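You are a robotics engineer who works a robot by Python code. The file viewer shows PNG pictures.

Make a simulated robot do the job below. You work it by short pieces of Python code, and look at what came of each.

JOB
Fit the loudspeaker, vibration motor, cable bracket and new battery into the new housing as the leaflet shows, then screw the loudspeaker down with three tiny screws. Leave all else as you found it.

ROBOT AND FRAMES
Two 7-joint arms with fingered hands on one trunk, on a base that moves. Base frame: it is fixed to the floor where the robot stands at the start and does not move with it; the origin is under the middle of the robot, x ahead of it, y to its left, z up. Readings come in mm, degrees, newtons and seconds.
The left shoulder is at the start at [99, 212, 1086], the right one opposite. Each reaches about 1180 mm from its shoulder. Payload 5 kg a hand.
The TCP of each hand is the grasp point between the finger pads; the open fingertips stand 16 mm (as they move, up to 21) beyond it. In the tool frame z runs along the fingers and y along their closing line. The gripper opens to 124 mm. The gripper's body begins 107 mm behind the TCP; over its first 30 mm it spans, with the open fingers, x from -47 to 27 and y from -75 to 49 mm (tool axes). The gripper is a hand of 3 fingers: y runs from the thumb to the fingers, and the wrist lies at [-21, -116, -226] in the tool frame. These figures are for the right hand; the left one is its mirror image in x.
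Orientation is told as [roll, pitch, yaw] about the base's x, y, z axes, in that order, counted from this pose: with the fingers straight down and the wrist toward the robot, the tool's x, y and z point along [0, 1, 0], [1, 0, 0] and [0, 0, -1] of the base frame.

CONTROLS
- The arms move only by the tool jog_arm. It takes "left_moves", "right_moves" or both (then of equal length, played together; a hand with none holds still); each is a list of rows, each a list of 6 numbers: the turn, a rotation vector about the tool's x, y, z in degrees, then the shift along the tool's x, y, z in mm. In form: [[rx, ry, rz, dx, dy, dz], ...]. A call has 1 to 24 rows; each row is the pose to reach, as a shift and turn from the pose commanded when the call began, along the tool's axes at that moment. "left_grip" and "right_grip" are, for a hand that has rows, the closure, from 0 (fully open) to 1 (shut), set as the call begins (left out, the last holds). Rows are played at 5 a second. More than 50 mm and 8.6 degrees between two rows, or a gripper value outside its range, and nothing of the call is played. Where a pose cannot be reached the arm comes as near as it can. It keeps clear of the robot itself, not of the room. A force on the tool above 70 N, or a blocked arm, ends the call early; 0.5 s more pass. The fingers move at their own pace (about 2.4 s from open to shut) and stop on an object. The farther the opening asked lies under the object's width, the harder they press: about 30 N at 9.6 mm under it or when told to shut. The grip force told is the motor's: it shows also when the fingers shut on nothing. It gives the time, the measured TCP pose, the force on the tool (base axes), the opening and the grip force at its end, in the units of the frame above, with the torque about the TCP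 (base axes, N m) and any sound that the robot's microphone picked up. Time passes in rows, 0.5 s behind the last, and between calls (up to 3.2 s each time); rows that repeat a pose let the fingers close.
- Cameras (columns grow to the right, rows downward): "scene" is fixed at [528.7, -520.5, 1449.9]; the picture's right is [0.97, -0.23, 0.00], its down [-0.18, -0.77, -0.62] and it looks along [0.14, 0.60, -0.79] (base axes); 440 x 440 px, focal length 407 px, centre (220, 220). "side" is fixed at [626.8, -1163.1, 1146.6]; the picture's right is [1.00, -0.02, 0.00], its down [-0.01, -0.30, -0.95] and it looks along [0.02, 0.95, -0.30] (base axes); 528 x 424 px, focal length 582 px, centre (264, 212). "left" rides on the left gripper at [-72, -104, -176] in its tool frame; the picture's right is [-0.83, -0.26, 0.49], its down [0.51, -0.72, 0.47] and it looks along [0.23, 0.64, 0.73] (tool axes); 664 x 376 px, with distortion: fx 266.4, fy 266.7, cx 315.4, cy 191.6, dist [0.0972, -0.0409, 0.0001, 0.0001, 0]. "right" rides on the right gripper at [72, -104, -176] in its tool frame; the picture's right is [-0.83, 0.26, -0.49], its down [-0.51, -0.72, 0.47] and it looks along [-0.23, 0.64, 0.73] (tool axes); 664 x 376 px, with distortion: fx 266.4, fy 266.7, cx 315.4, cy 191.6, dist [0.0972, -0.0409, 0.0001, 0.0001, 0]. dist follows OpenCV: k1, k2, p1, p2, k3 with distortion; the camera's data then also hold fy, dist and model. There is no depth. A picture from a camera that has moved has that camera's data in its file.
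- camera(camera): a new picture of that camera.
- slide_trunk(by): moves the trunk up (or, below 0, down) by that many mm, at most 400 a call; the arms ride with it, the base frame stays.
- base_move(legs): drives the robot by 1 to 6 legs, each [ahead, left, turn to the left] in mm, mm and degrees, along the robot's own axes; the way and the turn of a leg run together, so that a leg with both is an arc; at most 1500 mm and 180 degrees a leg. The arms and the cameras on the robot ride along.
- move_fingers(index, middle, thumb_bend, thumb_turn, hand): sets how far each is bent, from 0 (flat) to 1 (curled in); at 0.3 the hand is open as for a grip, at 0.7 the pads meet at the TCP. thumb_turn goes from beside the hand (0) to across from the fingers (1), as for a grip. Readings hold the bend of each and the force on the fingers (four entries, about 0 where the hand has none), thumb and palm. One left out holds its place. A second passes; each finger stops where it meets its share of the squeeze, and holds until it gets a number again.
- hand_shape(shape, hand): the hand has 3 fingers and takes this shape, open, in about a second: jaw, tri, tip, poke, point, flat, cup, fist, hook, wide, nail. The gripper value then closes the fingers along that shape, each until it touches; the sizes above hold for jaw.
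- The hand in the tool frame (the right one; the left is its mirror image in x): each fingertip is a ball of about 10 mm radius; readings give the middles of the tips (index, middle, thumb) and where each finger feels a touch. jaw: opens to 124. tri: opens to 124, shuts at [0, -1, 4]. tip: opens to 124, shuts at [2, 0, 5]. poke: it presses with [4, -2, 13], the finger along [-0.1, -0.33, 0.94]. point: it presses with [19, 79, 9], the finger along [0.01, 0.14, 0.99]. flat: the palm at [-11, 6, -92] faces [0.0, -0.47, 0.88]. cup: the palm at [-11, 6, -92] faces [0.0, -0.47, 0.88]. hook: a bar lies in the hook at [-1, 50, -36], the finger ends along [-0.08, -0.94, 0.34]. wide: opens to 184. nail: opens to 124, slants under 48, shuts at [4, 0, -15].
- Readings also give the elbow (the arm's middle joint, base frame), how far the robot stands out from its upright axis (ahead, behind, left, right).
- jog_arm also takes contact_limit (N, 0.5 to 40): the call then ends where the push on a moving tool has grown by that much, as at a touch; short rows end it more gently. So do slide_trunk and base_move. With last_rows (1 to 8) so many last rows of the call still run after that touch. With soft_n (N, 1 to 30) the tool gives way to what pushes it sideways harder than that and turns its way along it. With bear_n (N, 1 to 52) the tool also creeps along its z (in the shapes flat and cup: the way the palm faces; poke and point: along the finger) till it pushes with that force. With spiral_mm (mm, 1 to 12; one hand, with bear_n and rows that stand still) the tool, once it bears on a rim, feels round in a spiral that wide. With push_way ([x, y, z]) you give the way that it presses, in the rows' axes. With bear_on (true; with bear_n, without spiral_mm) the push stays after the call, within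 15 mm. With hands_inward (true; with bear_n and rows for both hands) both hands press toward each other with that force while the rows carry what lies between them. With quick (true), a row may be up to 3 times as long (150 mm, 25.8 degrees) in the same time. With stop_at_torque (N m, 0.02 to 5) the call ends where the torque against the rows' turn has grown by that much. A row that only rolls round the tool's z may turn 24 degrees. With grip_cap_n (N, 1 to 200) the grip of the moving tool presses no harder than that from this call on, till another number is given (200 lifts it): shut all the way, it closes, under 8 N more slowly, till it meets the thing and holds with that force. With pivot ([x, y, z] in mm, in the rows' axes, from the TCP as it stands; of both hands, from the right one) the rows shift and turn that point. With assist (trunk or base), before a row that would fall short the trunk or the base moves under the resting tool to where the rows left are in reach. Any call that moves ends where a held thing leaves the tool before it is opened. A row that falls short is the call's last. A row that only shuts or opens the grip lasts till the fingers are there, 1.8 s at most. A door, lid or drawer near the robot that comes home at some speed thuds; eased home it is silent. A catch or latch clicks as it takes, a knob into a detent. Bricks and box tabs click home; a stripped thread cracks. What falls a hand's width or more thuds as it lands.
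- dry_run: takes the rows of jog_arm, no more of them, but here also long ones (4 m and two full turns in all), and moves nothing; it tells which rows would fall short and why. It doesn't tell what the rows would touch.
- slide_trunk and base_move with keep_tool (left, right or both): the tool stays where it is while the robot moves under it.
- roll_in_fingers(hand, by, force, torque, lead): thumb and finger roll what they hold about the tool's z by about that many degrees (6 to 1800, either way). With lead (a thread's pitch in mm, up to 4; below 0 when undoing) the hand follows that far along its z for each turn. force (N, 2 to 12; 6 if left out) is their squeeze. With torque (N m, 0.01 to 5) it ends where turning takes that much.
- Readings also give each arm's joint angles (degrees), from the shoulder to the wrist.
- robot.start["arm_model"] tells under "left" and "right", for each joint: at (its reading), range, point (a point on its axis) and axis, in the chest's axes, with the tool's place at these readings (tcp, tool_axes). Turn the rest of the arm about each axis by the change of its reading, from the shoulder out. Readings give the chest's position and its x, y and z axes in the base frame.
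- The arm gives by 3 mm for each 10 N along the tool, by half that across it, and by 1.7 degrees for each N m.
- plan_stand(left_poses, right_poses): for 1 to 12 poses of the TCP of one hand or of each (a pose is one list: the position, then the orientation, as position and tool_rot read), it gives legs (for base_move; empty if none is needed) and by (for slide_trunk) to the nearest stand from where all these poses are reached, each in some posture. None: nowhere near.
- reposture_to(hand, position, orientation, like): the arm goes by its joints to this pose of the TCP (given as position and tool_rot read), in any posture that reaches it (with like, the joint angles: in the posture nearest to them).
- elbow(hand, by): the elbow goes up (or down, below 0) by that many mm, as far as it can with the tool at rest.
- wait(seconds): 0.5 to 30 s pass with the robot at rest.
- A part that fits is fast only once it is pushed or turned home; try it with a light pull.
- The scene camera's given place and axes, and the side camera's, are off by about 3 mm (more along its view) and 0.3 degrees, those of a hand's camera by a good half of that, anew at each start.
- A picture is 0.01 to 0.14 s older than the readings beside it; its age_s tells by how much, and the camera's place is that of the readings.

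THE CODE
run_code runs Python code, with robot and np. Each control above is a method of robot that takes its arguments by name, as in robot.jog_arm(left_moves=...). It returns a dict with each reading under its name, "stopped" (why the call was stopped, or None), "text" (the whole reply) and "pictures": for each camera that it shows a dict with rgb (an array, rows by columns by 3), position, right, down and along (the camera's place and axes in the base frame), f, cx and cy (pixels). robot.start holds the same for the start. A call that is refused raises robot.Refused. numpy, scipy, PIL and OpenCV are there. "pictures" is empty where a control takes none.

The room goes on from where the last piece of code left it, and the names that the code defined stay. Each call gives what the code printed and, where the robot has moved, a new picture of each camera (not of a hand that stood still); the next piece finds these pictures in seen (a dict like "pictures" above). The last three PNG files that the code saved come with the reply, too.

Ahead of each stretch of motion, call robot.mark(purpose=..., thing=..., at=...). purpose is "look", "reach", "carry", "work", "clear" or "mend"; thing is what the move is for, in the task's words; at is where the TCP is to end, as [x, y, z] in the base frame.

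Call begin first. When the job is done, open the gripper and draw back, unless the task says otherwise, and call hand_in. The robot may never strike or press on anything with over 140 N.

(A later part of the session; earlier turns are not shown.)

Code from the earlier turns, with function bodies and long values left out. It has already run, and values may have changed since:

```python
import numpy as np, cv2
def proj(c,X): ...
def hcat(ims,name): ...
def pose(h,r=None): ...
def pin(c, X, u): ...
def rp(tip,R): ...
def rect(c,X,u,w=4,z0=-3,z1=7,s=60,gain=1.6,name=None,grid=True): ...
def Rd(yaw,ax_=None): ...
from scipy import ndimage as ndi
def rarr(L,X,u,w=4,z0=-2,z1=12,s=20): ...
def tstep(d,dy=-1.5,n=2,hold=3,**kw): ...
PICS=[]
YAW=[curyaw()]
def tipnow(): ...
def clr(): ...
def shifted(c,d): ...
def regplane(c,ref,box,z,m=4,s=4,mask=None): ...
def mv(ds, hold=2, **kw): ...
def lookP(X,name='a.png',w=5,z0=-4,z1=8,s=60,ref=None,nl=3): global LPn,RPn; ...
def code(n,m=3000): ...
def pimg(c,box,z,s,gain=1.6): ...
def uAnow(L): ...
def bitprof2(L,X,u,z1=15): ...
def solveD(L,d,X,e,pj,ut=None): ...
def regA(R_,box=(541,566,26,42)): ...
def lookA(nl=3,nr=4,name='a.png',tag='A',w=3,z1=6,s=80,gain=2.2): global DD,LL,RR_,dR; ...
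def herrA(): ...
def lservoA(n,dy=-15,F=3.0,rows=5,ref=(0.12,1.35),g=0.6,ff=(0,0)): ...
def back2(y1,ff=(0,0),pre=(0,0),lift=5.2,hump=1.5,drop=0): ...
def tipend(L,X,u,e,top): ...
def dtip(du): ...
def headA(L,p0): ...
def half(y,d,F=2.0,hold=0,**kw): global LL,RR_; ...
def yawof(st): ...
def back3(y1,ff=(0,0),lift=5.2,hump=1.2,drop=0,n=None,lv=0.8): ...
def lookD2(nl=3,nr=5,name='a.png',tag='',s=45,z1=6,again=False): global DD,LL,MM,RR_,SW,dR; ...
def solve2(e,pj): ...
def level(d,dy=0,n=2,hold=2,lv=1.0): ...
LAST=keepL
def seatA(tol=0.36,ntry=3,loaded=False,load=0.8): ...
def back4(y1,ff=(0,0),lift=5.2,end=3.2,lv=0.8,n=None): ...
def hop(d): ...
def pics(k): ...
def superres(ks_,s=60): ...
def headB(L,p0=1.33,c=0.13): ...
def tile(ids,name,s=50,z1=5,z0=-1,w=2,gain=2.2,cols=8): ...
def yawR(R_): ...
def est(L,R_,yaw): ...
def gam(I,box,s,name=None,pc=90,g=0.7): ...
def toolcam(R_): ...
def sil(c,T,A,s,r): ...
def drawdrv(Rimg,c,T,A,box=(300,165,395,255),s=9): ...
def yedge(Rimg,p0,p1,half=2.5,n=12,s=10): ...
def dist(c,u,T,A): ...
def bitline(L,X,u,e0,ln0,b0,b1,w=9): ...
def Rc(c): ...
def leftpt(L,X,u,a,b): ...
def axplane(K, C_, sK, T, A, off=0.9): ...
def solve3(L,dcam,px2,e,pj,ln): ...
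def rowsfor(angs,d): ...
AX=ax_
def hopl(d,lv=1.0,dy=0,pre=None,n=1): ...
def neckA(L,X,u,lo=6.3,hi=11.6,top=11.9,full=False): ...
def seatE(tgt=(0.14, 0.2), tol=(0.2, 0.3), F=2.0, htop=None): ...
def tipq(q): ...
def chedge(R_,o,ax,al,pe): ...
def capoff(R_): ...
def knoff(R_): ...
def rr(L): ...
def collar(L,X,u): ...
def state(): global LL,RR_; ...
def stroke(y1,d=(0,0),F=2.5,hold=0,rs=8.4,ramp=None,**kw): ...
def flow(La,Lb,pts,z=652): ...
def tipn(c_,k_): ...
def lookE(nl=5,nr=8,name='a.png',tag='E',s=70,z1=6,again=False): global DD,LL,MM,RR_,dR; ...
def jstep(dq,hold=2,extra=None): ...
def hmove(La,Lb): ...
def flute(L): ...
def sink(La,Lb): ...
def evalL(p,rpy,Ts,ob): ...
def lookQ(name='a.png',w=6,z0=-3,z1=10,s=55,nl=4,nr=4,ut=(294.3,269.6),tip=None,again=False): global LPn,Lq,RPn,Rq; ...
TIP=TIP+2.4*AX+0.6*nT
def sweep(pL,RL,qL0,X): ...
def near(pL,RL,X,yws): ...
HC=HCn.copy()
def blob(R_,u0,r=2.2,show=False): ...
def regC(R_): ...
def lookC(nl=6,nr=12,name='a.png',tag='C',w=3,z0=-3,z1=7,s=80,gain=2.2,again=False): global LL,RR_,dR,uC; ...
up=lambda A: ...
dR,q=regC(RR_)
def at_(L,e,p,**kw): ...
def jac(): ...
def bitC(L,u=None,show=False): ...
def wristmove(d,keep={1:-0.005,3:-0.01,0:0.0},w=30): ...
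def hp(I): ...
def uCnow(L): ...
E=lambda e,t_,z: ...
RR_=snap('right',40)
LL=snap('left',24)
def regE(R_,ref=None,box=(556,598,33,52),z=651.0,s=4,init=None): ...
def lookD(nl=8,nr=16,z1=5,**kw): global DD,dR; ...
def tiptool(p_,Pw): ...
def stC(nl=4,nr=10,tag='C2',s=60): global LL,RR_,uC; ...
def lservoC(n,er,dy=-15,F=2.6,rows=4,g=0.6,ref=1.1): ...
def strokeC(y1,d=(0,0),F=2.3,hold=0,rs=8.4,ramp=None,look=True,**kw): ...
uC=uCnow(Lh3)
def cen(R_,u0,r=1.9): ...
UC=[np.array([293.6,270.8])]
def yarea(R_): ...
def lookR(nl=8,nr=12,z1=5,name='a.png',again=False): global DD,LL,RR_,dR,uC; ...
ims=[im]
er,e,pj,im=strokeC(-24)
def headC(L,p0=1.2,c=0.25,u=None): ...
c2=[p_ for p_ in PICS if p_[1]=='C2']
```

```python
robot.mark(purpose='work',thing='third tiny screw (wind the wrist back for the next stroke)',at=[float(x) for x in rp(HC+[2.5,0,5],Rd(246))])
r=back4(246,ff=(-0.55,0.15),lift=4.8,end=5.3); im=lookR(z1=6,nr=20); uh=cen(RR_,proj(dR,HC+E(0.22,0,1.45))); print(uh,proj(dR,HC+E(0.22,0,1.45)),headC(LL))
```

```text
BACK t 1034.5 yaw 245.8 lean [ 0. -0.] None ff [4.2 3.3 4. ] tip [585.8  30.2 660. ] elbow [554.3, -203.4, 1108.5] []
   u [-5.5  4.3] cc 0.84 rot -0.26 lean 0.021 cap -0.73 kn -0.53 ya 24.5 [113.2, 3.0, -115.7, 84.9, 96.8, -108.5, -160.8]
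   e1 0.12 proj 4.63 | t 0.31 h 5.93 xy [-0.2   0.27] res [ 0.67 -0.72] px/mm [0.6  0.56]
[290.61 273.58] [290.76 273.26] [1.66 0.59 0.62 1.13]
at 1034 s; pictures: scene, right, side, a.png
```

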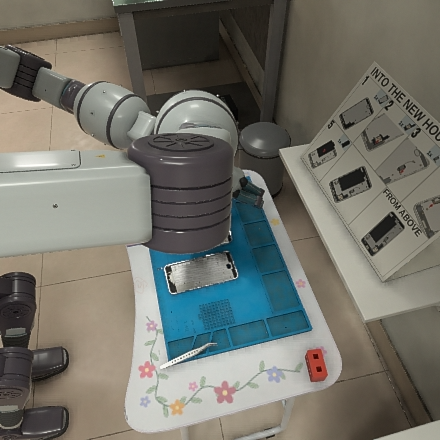

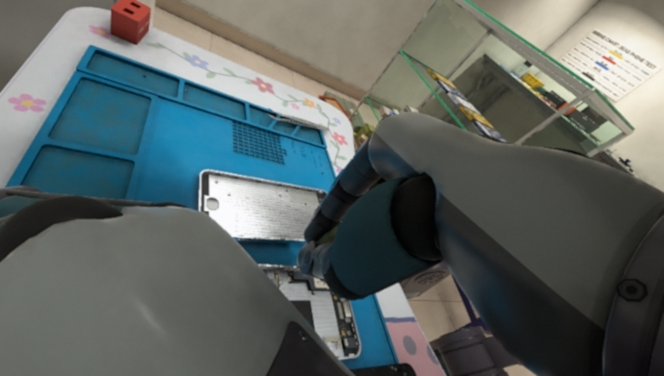

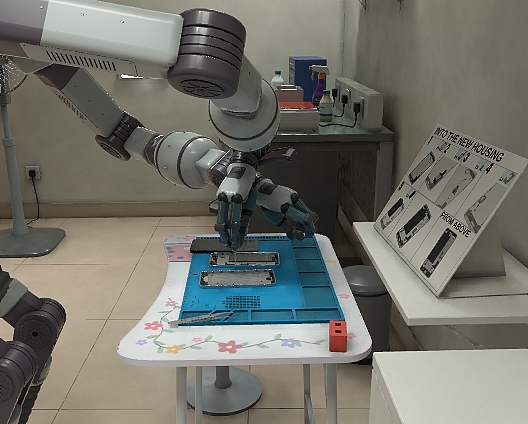

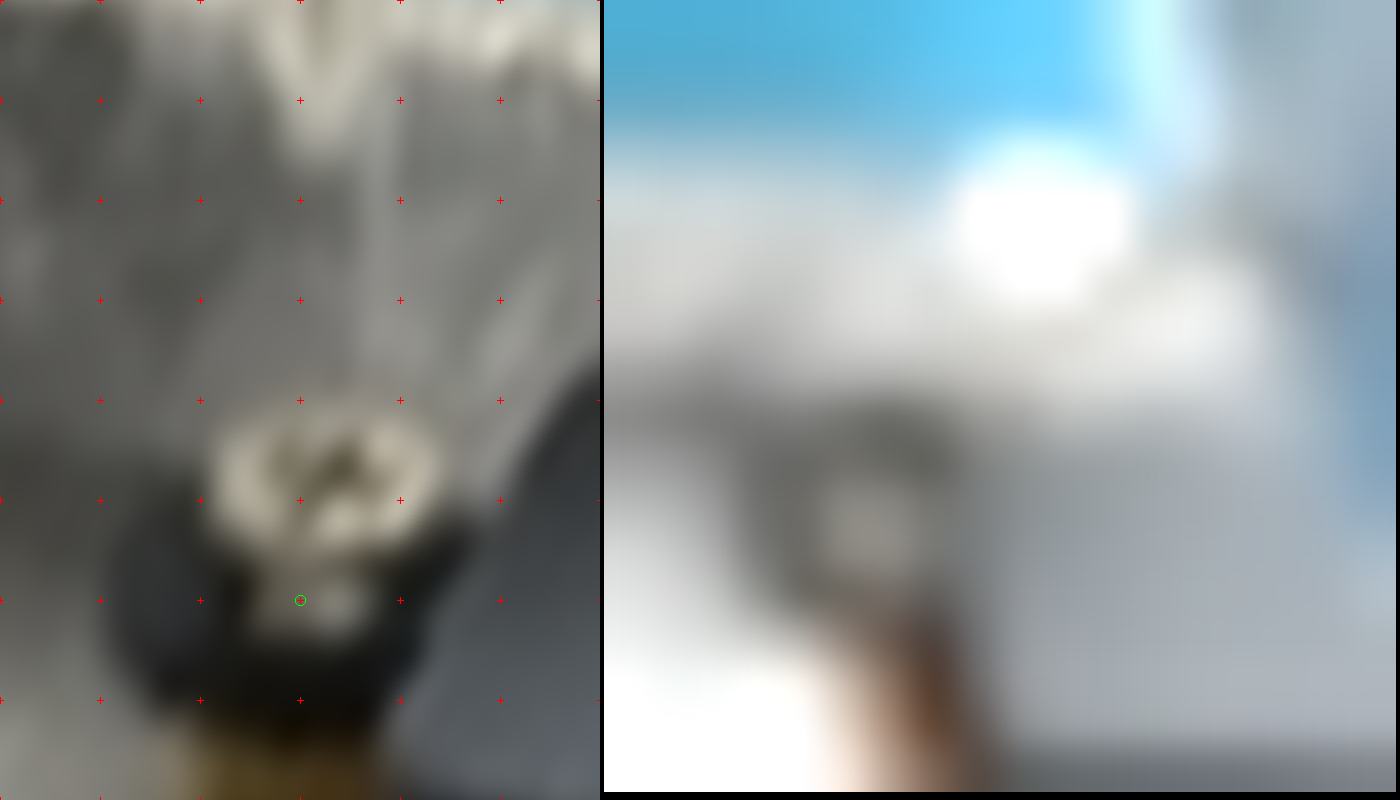

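```python
def setUC(ya): UC[0]=np.array([293.05,270.15])+np.clip((ya-20)/25,-0.6,2)*np.array([0.55,0.65])
setUC(24.5)
robot.mark(purpose='reach',thing='third tiny screw (set the bit in its recess)',at=[float(x) for x in pose('right')[0]+E(0,0.4,-4.2)])
r=mv([E(0.05,0.2,-1.4),E(0.1,0.4,-2.8)],hold=3); im=lookR()
```

```text
t 1035.5 None F [0.04, -0.01, -0.22] ff [4.2 3.4 4. ] tip [585.5  30.7 658.4] []
   u [-5.8  4.2] cc 0.96 rot -0.12 lean 0.022 cap -0.54 kn -0.62 ya 19.1 [113.0, 2.9, -115.8, 84.7, 96.6, -108.4, -160.8]
   e1 0.26 proj 1.36 | t 0.18 h 1.81 xy [-0.3   0.11] res [ 0.96 -1.02] px/mm [0.6  0.56]
at 1036 s; pictures: scene, side, a.png
```

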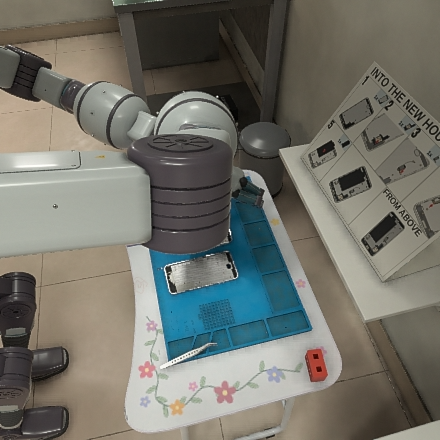

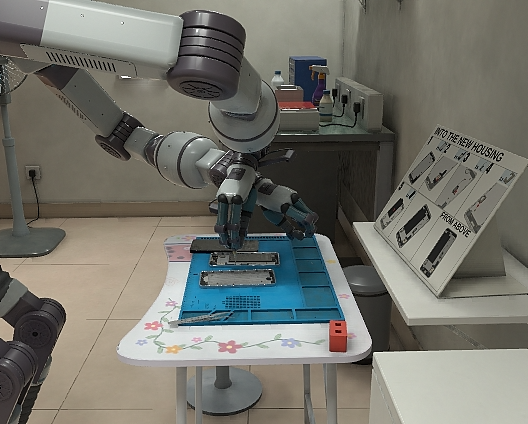

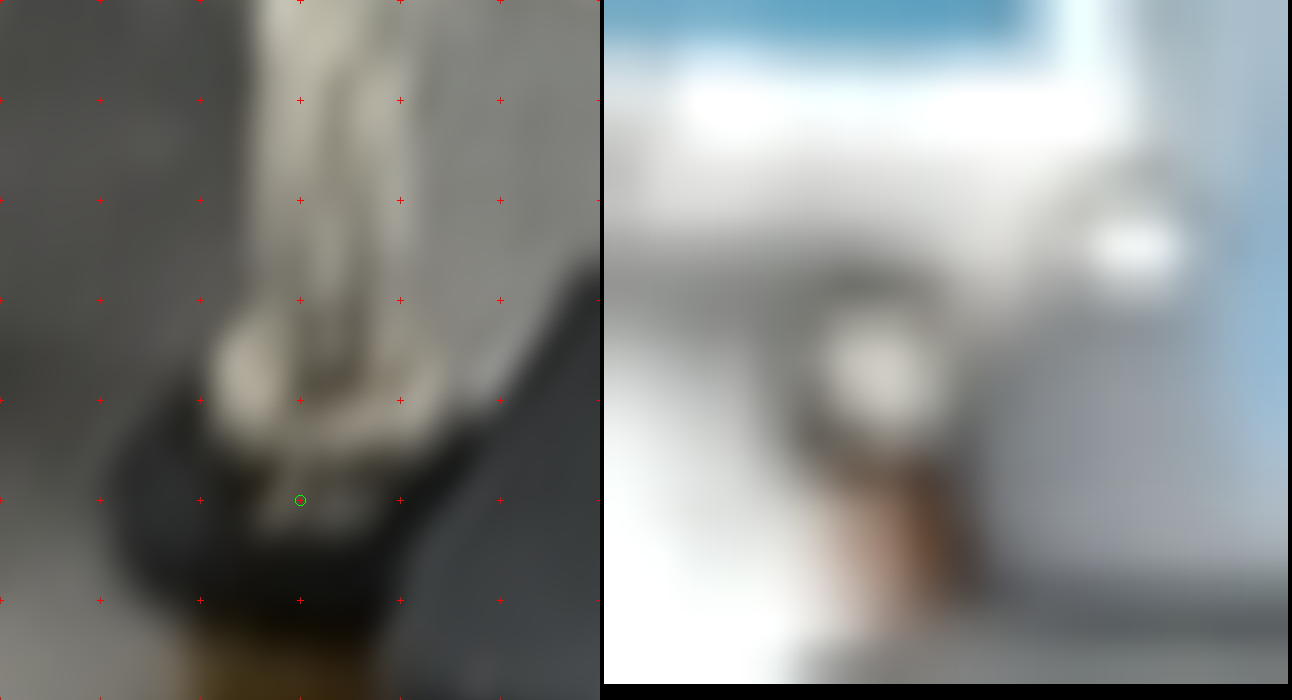

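```python
TIP=TIP+1.5*AX
r=mv([E(0,0.05,-0.45),E(0,0.1,-0.9)],hold=2); im=lookR()
```

```text
t 1036.4 None F [-0.07, 0.42, 0.78] ff [4.3 3.3 4.1] tip [585.7  29.8 655.9] []
   u [-6.   4.4] cc 0.92 rot -0.84 lean 0.023 cap -2.36 kn -0.59 ya 18.8 [112.9, 2.9, -115.8, 84.6, 96.5, -108.4, -160.8]
   e1 0.27 proj 0.73 | t 0.11 h 0.98 xy [-0.29  0.03] res [ 0.69 -0.74] px/mm [0.59 0.56]
at 1036 s; pictures: scene, side, a.png
```

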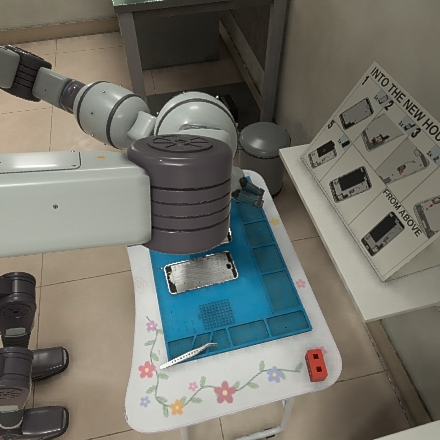

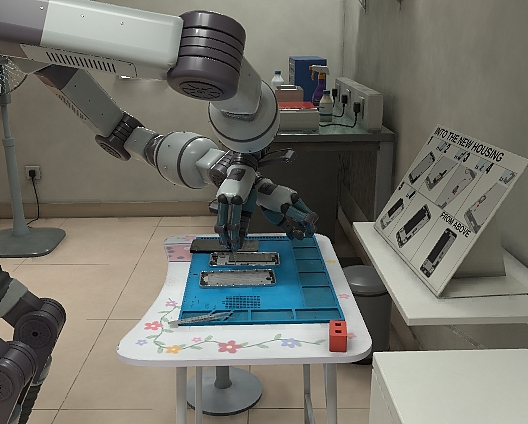

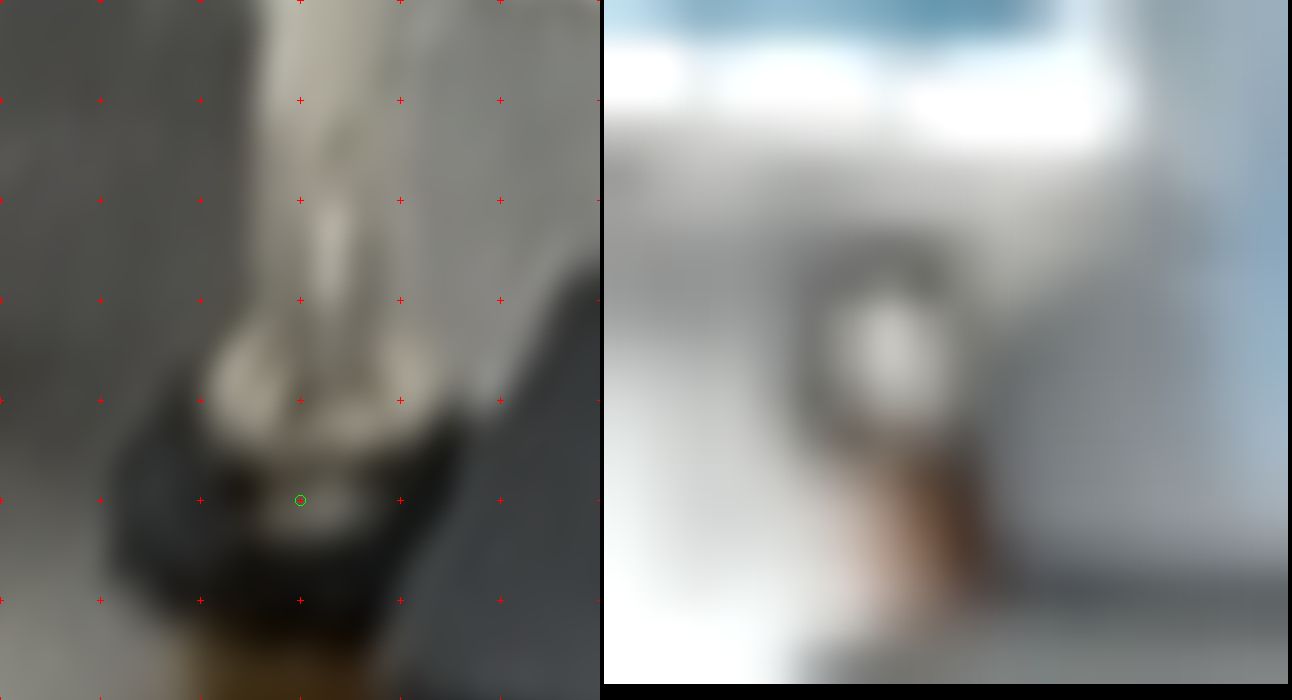

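```python
def fullC(d=(0.15,0.55),F=2.4,p0=1.1,ymid=66):
    robot.mark(purpose='work',thing='third tiny screw (drive it)',at=[float(x) for x in rp(tipnow(),Rd(-24))])
    er,e,pj,im=strokeC(ymid,d=d,ramp=2,F=F); ims=[im]; h=headC(LL,p0); print('   ya %.0f head'%yarea(RR_),h)
    if abs(e-0.27)<0.25 and -0.65<pj-h[3]<0.25 and not LAST['stopped']:
        er,e,pj,im=strokeC(-24,F=F); ims.append(im); print('   ya %.0f head'%yarea(RR_),headC(LL,p0))
    hcat(ims,'a.png'); return er
er=fullC()
```

```text
t 1041.4 yaw 66.5 None F [0.4, -0.5, 1.8] ff [4.7 4.4 4.8] tip [584.   30.3 654.4] []
   yaw 66 u [-6.2  6.2] e1 0.37 pj 0.74 lean 0.020 (hand 0.000) cap 0.17 kn -0.22 | off e1 0.70 n 1.08 err [-0.87  0.58] F None
   ya 86 head [1.52 0.46 0.47 0.99]
t 1044.1 yaw -24.4 None F [1.3, -0.2, 2.4] ff [4.8 4.2 4.8] tip [585.9  28.6 654.6] []
   yaw -24 u [-6.   4.2] e1 0.32 pj 0.44 lean 0.023 (hand 0.008) cap -1.89 kn -0.75 | off e1 0.75 n -0.59 err [-0.71 -0.09] F None
   ya 8 head [1.38 0.43 0.38 0.9 ]
at 1044 s; pictures: scene, right, side, a.png
```

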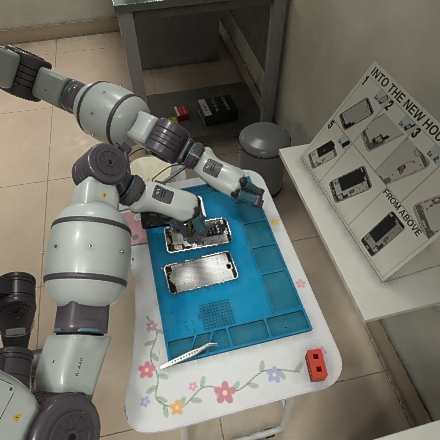

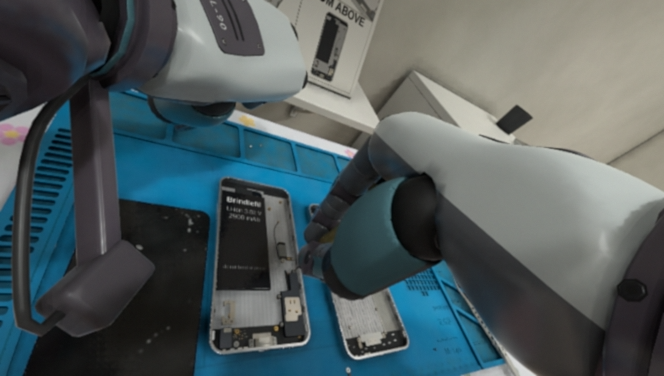

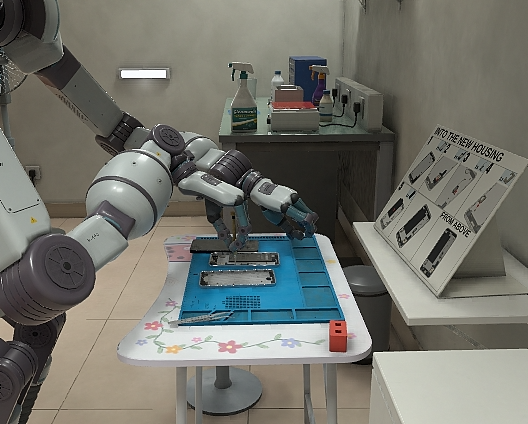

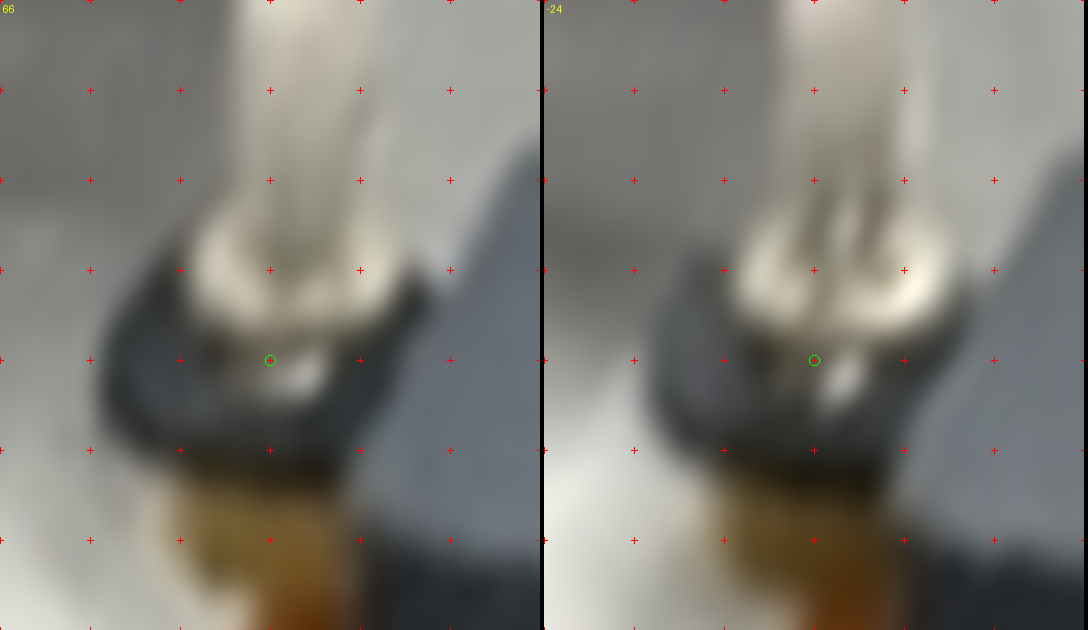

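```python
def retC(ff,end=5.0,p0=0.9):
    robot.mark(purpose='work',thing='third tiny screw (wind the wrist back for the next stroke)',at=[float(x) for x in rp(HC+[2.5,0,5],Rd(246))])
    r=back4(246,ff=ff,lift=4.8,end=end); im=lookR(z1=6,nr=20); ya=yarea(RR_); setUC(ya); Xh_=HC+E(0.22,0,(p0+0.1)/0.81); uh=cen(RR_,proj(dR,Xh_)); print('head px',uh.round(2),proj(dR,Xh_).round(2),headC(LL,p0))
    e,ln,s=bitC(LL,uC); D=solveD(LL,dR,HC,e,s-6.52,UC[0]); D=solveD(LL,pin(dR,Xh_,uh),HC,e,s-6.52,UC[0])
retC((0.05,-0.3))
```

```text
BACK t 1049.2 yaw 246.2 lean [-0.01 -0.01] None ff [4.1 3.3 4. ] tip [586.7  30.1 660. ] elbow [554.4, -203.7, 1097.6] []
   u [-5.5  4.4] cc 0.82 rot -0.34 lean -0.001 cap -0.30 kn -0.61 ya 36.7 [111.7, 3.1, -114.0, 84.1, 95.3, -110.5, -161.5]
   e1 0.00 proj 2.95 | t -0.19 h 3.50 xy [ 0.05 -0.18] res [ 1.41 -1.51] px/mm [0.59 0.55]
head px [290.58 273.02] [290.92 272.97] [1.43 0.38 0.44 0.9 ]
   e1 0.00 proj 2.95 | t 0.22 h 3.80 xy [-0.06  0.22] res [ 1.38 -1.48] px/mm [0.59 0.55]
   e1 0.00 proj 2.95 | t 0.44 h 3.95 xy [-0.12  0.42] res [ 1.55 -1.66] px/mm [0.59 0.55]
at 1049 s; pictures: scene, right, side, a.png
```

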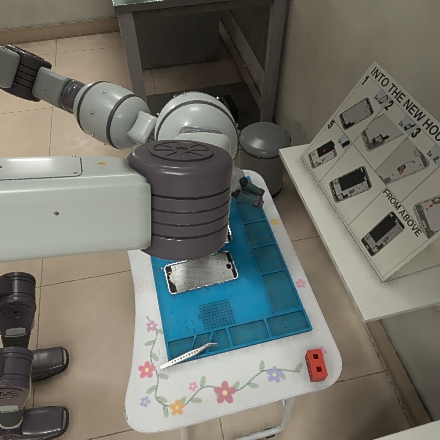

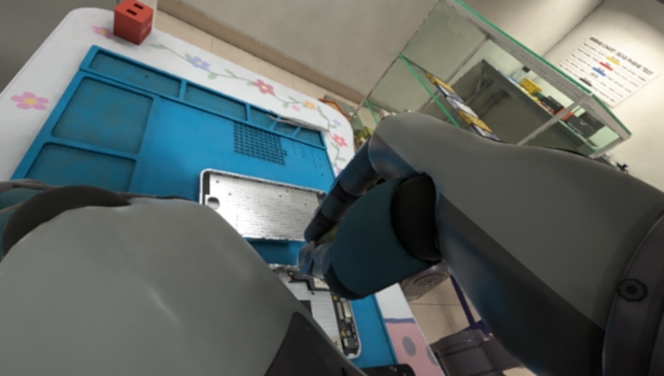

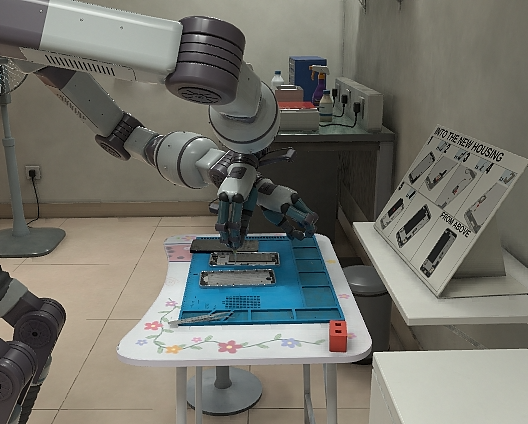

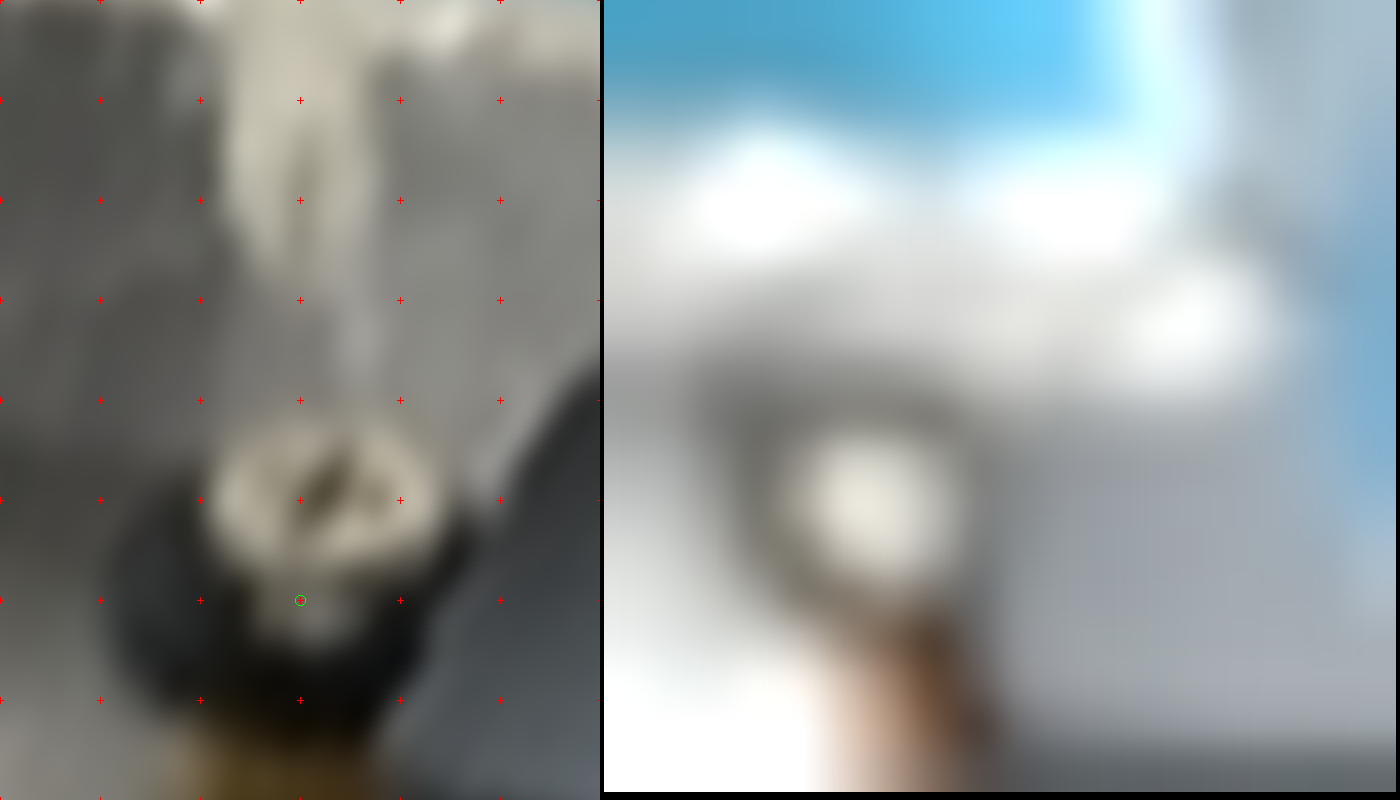

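```python
robot.mark(purpose='reach',thing='third tiny screw (set the bit in its recess)',at=[float(x) for x in pose('right')[0]+E(0.2,0,-3.0)])
r=mv([E(0.1,0,-0.9),E(0.2,0,-1.8)],hold=3); im=lookR()
```

```text
t 1050.3 None F [-0.39, -0.22, -0.58] ff [4.  3.4 4. ] tip [585.3  30.3 657.5] []
   u [-5.7  4.2] cc 0.85 rot 0.26 lean -0.000 cap -0.22 kn -0.49 ya 37.1 [111.6, 3.1, -114.1, 84.1, 95.2, -110.5, -161.5]
   e1 -0.01 proj 1.48 | t 0.66 h 2.30 xy [-0.16  0.63] res [ 1.4 -1.5] px/mm [0.59 0.55]
at 1050 s; pictures: scene, side, a.png
```

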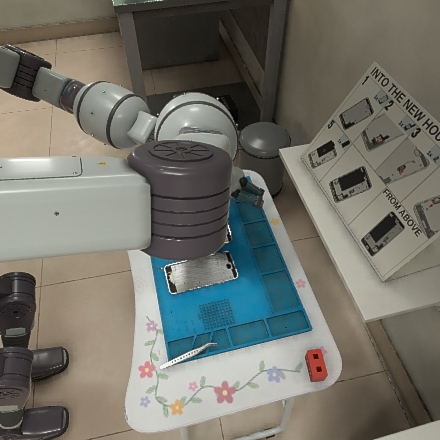

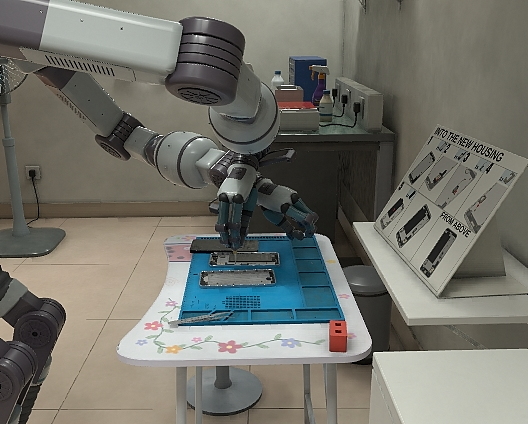

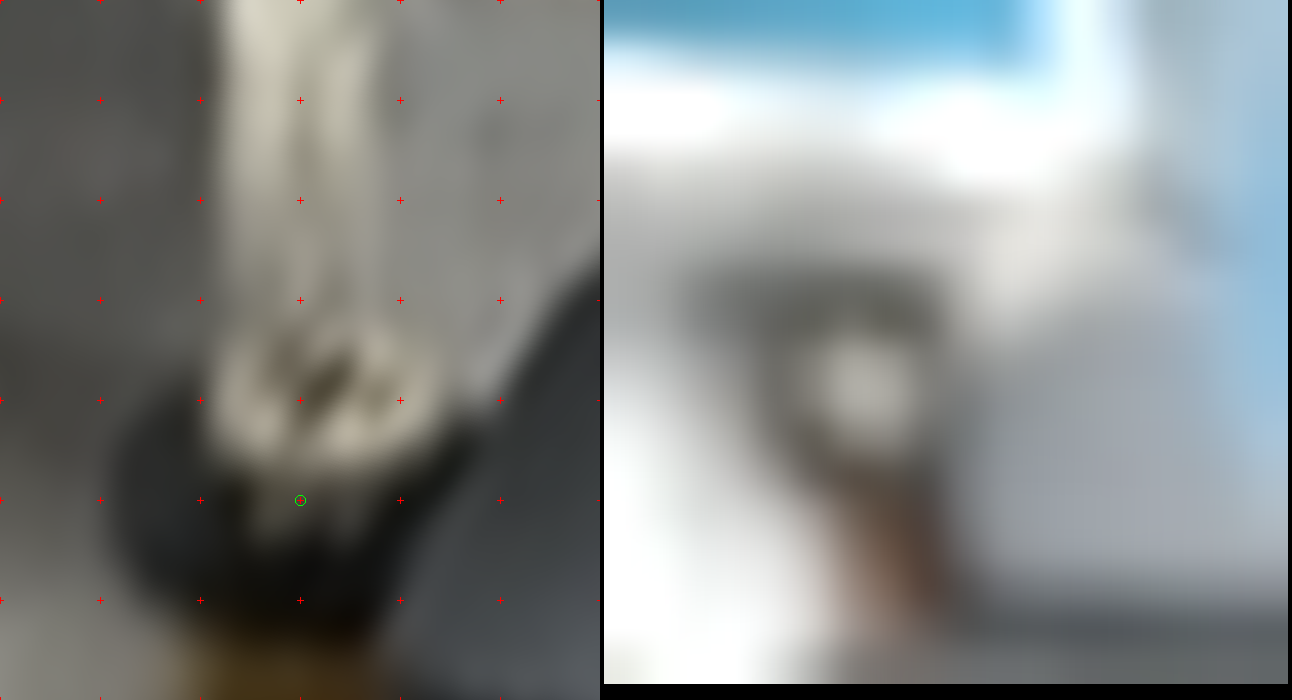

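```python
r=mv([E(0.12,-0.15,-0.5),E(0.25,-0.3,-1.15)],hold=3); im=lookR()
```

```text
t 1051.5 None F [0.22, -0.09, 0.36] ff [4.2 3.5 4.1] tip [586.6  29.  655.5] []
   u [-5.8  4.2] cc 0.85 rot 0.31 lean 0.007 cap -1.30 kn -0.25 ya 68.2 [111.5, 3.2, -114.1, 84.0, 95.1, -110.4, -161.6]
   e1 0.07 proj 0.79 | t 0.05 h 1.01 xy [-0.08  0.03] res [ 1.72 -1.84] px/mm [0.6  0.56]
at 1051 s; pictures: scene, side, a.png
```

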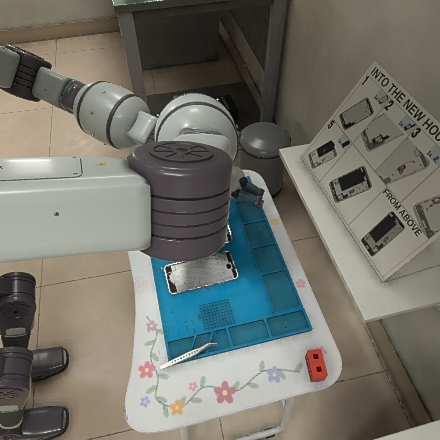

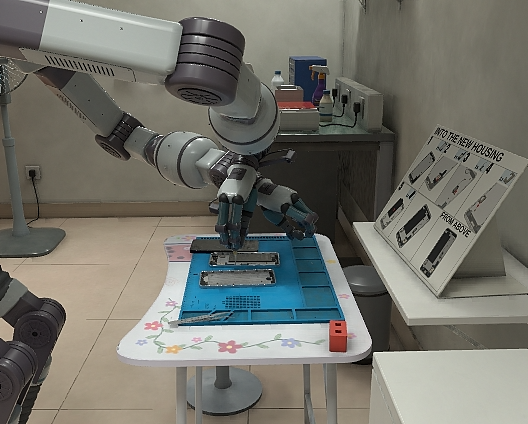

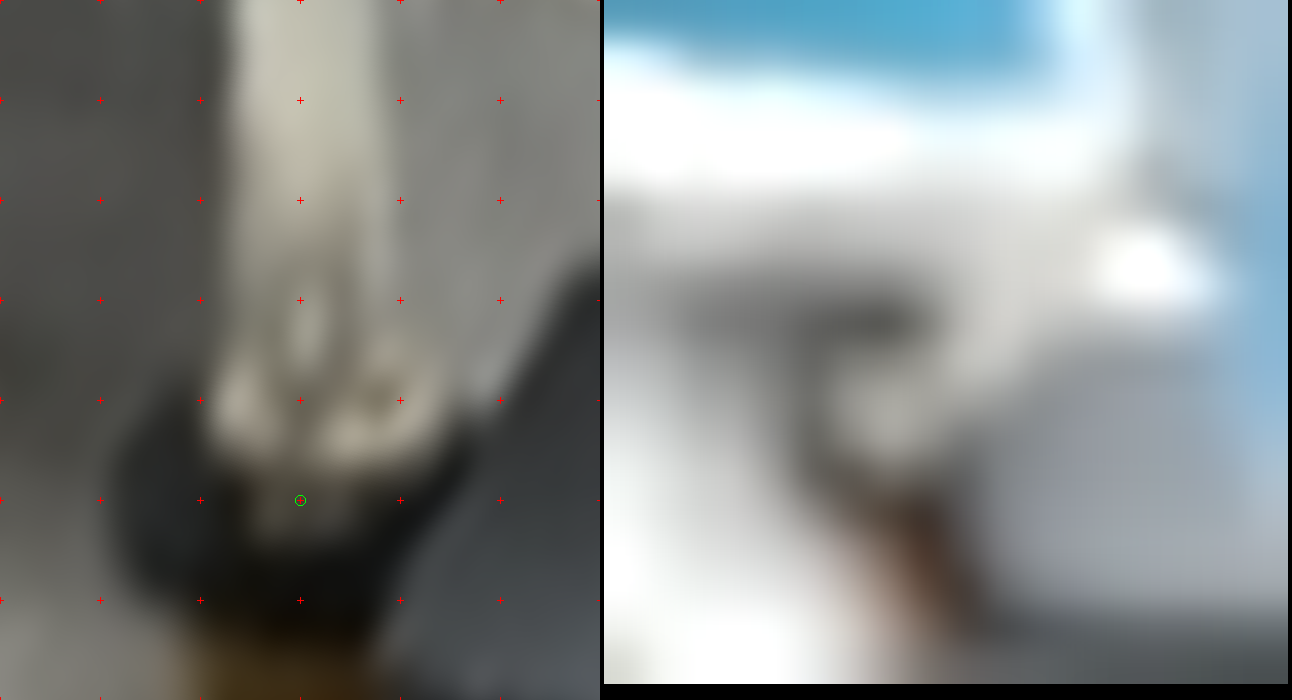

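```python
r=mv([E(0.15,-0.25,0.05),E(0.3,-0.5,0.05)],hold=3); im=lookR()
```

```text
t 1052.5 None F [0.39, 0.03, 2.06] ff [4.2 3.4 4.2] tip [586.5  29.1 655.6] []
   u [-6.1  4.6] cc 0.87 rot 0.04 lean 0.010 cap -1.87 kn -0.37 ya 70.4 [111.5, 3.2, -114.1, 84.0, 95.1, -110.4, -161.6]
   e1 0.05 proj 0.67 | t 0.14 h 0.93 xy [-0.09  0.12] res [ 1.61 -1.73] px/mm [0.6  0.56]
at 1053 s; pictures: scene, side, a.png
```

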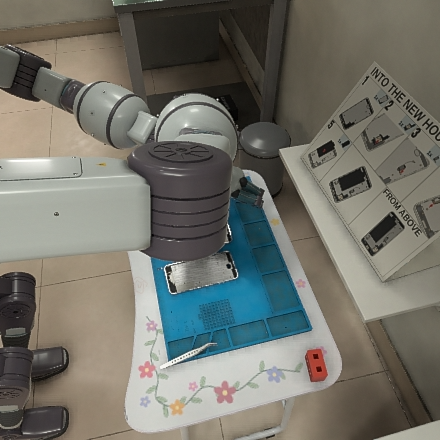

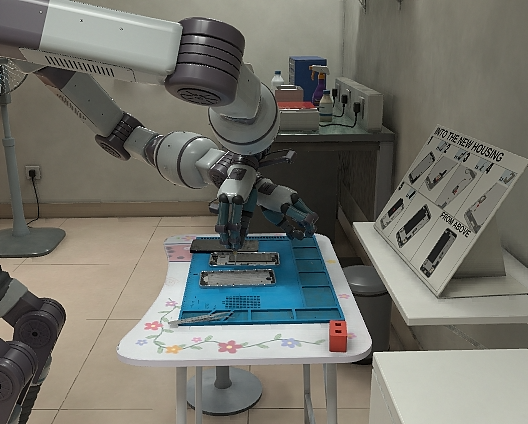

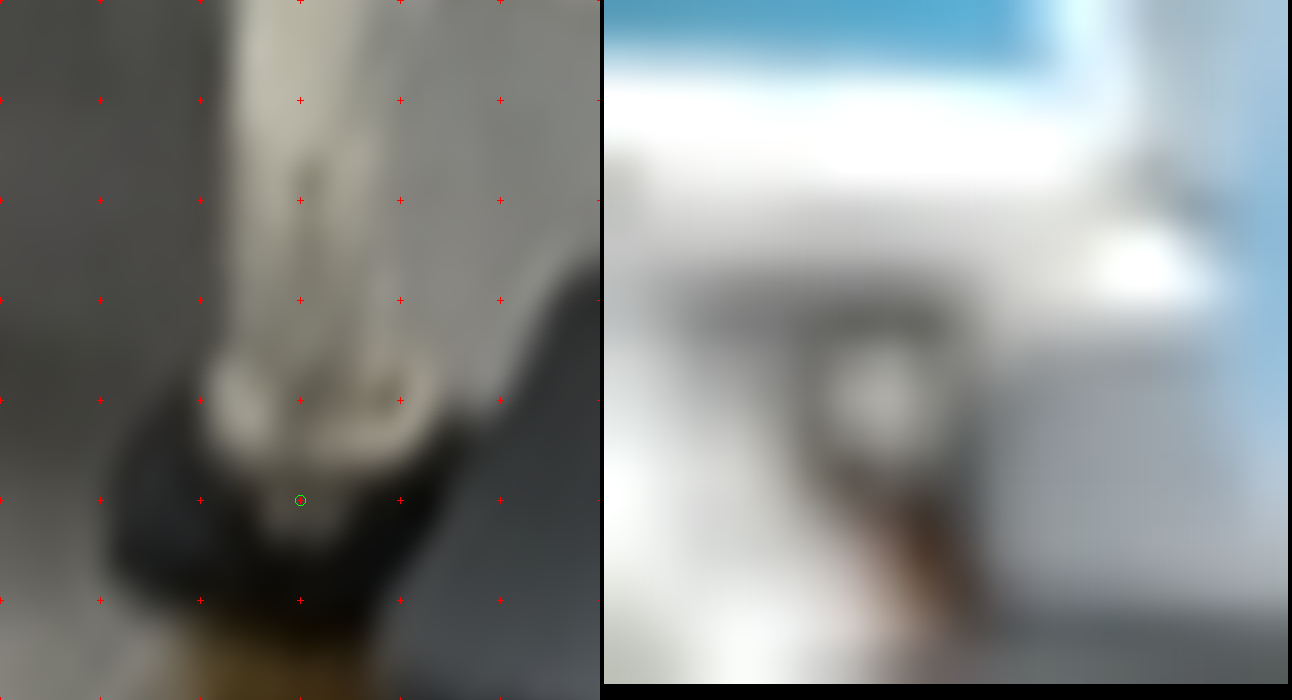

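```python
r=mv([E(0,0.05,0.25),E(0,0.1,0.55)],hold=3); im=lookR()
```

```text
t 1053.6 None F [0.43, 0.16, 0.65] ff [4.1 3.5 4.1] tip [586.5  29.1 655.8] []
   u [-5.7  4.3] cc 0.85 rot 0.26 lean 0.009 cap -1.28 kn -0.34 ya 61.2 [111.5, 3.2, -114.1, 84.1, 95.1, -110.4, -161.5]
   e1 0.07 proj 0.70 | t 0.18 h 0.99 xy [-0.11  0.15] res [ 1.73 -1.85] px/mm [0.6  0.56]
at 1054 s; pictures: scene, side, a.png
```

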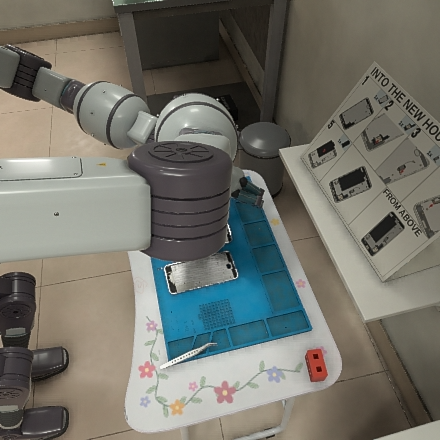

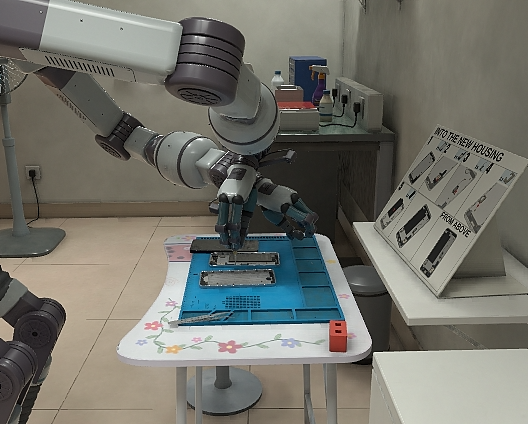

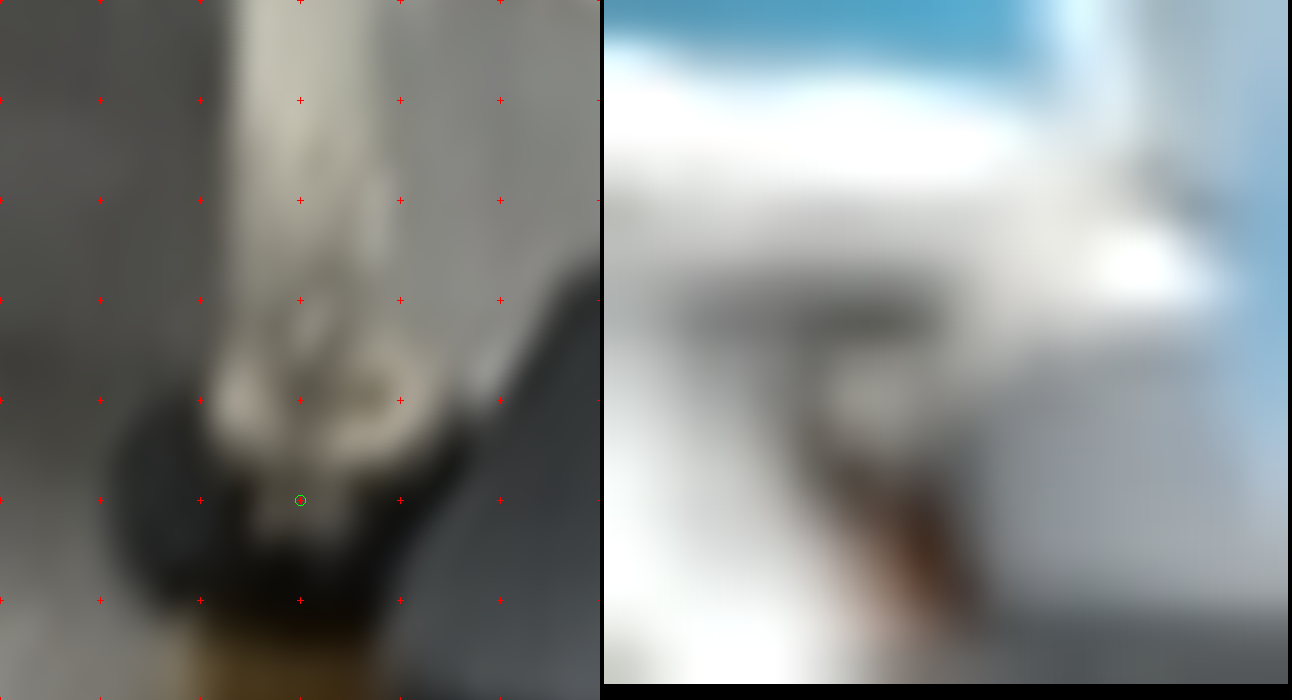

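```python
r=mv([E(0.15,-0.15,0.12),E(0.3,-0.3,0.25)],hold=3); im=lookR()
```

```text
t 1054.7 None F [-0.23, 0.0, -0.04] ff [4.1 3.4 4.1] tip [586.1  28.2 655.9] []
   u [-5.7  4.3] cc 0.83 rot 0.46 lean 0.012 cap 0.19 kn -0.46 ya 67.5 [111.5, 3.3, -114.1, 84.2, 95.0, -110.4, -161.5]
   e1 0.50 proj 1.15 | t -0.81 h 0.83 xy [-0.27 -0.92] res [ 1.85 -1.97] px/mm [0.59 0.56]
at 1055 s; pictures: scene, side, a.png
```

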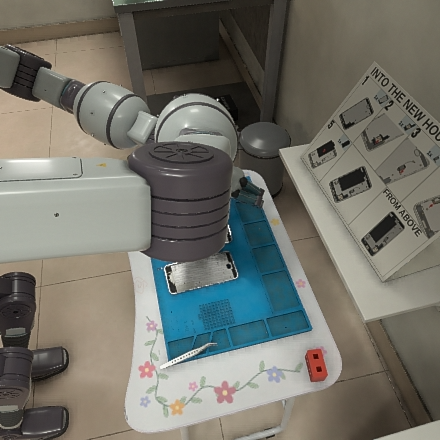

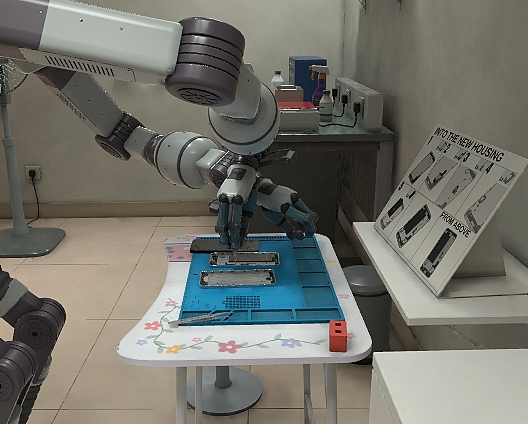

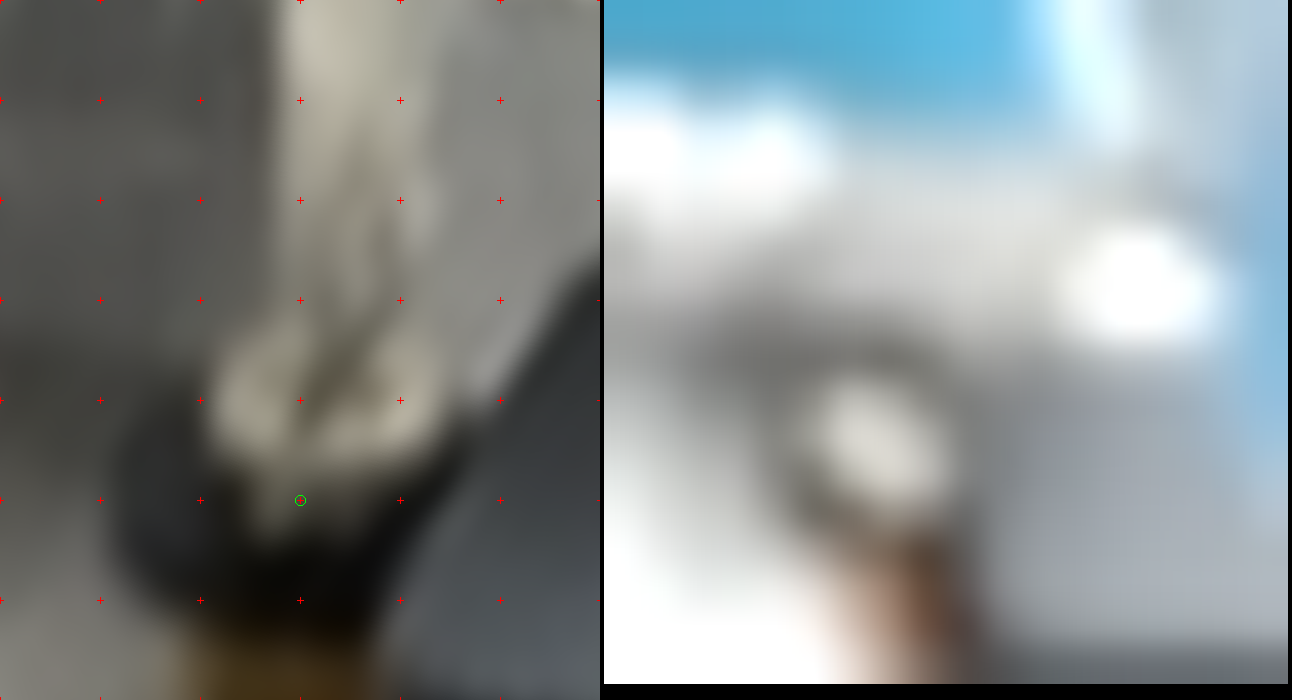

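```python
r=mv([E(-0.2,0.4,-0.05),E(-0.4,0.8,-0.1),E(-0.55,1.2,-0.15)],hold=3); im=lookR()
```

```text
t 1056.0 None F [-0.05, -0.11, -0.19] ff [4.2 3.4 3.9] tip [586.6  30.7 656.3] []
   u [-5.8  4.1] cc 0.86 rot -0.16 lean -0.007 cap -0.25 kn -0.83 ya 7.6 [111.4, 3.1, -114.1, 83.9, 95.1, -110.5, -161.5]
   e1 0.23 proj 0.61 | t 0.90 h 1.40 xy [-0.46  0.81] res [ 0.88 -0.94] px/mm [0.59 0.55]
at 1056 s; pictures: scene, side, a.png
```

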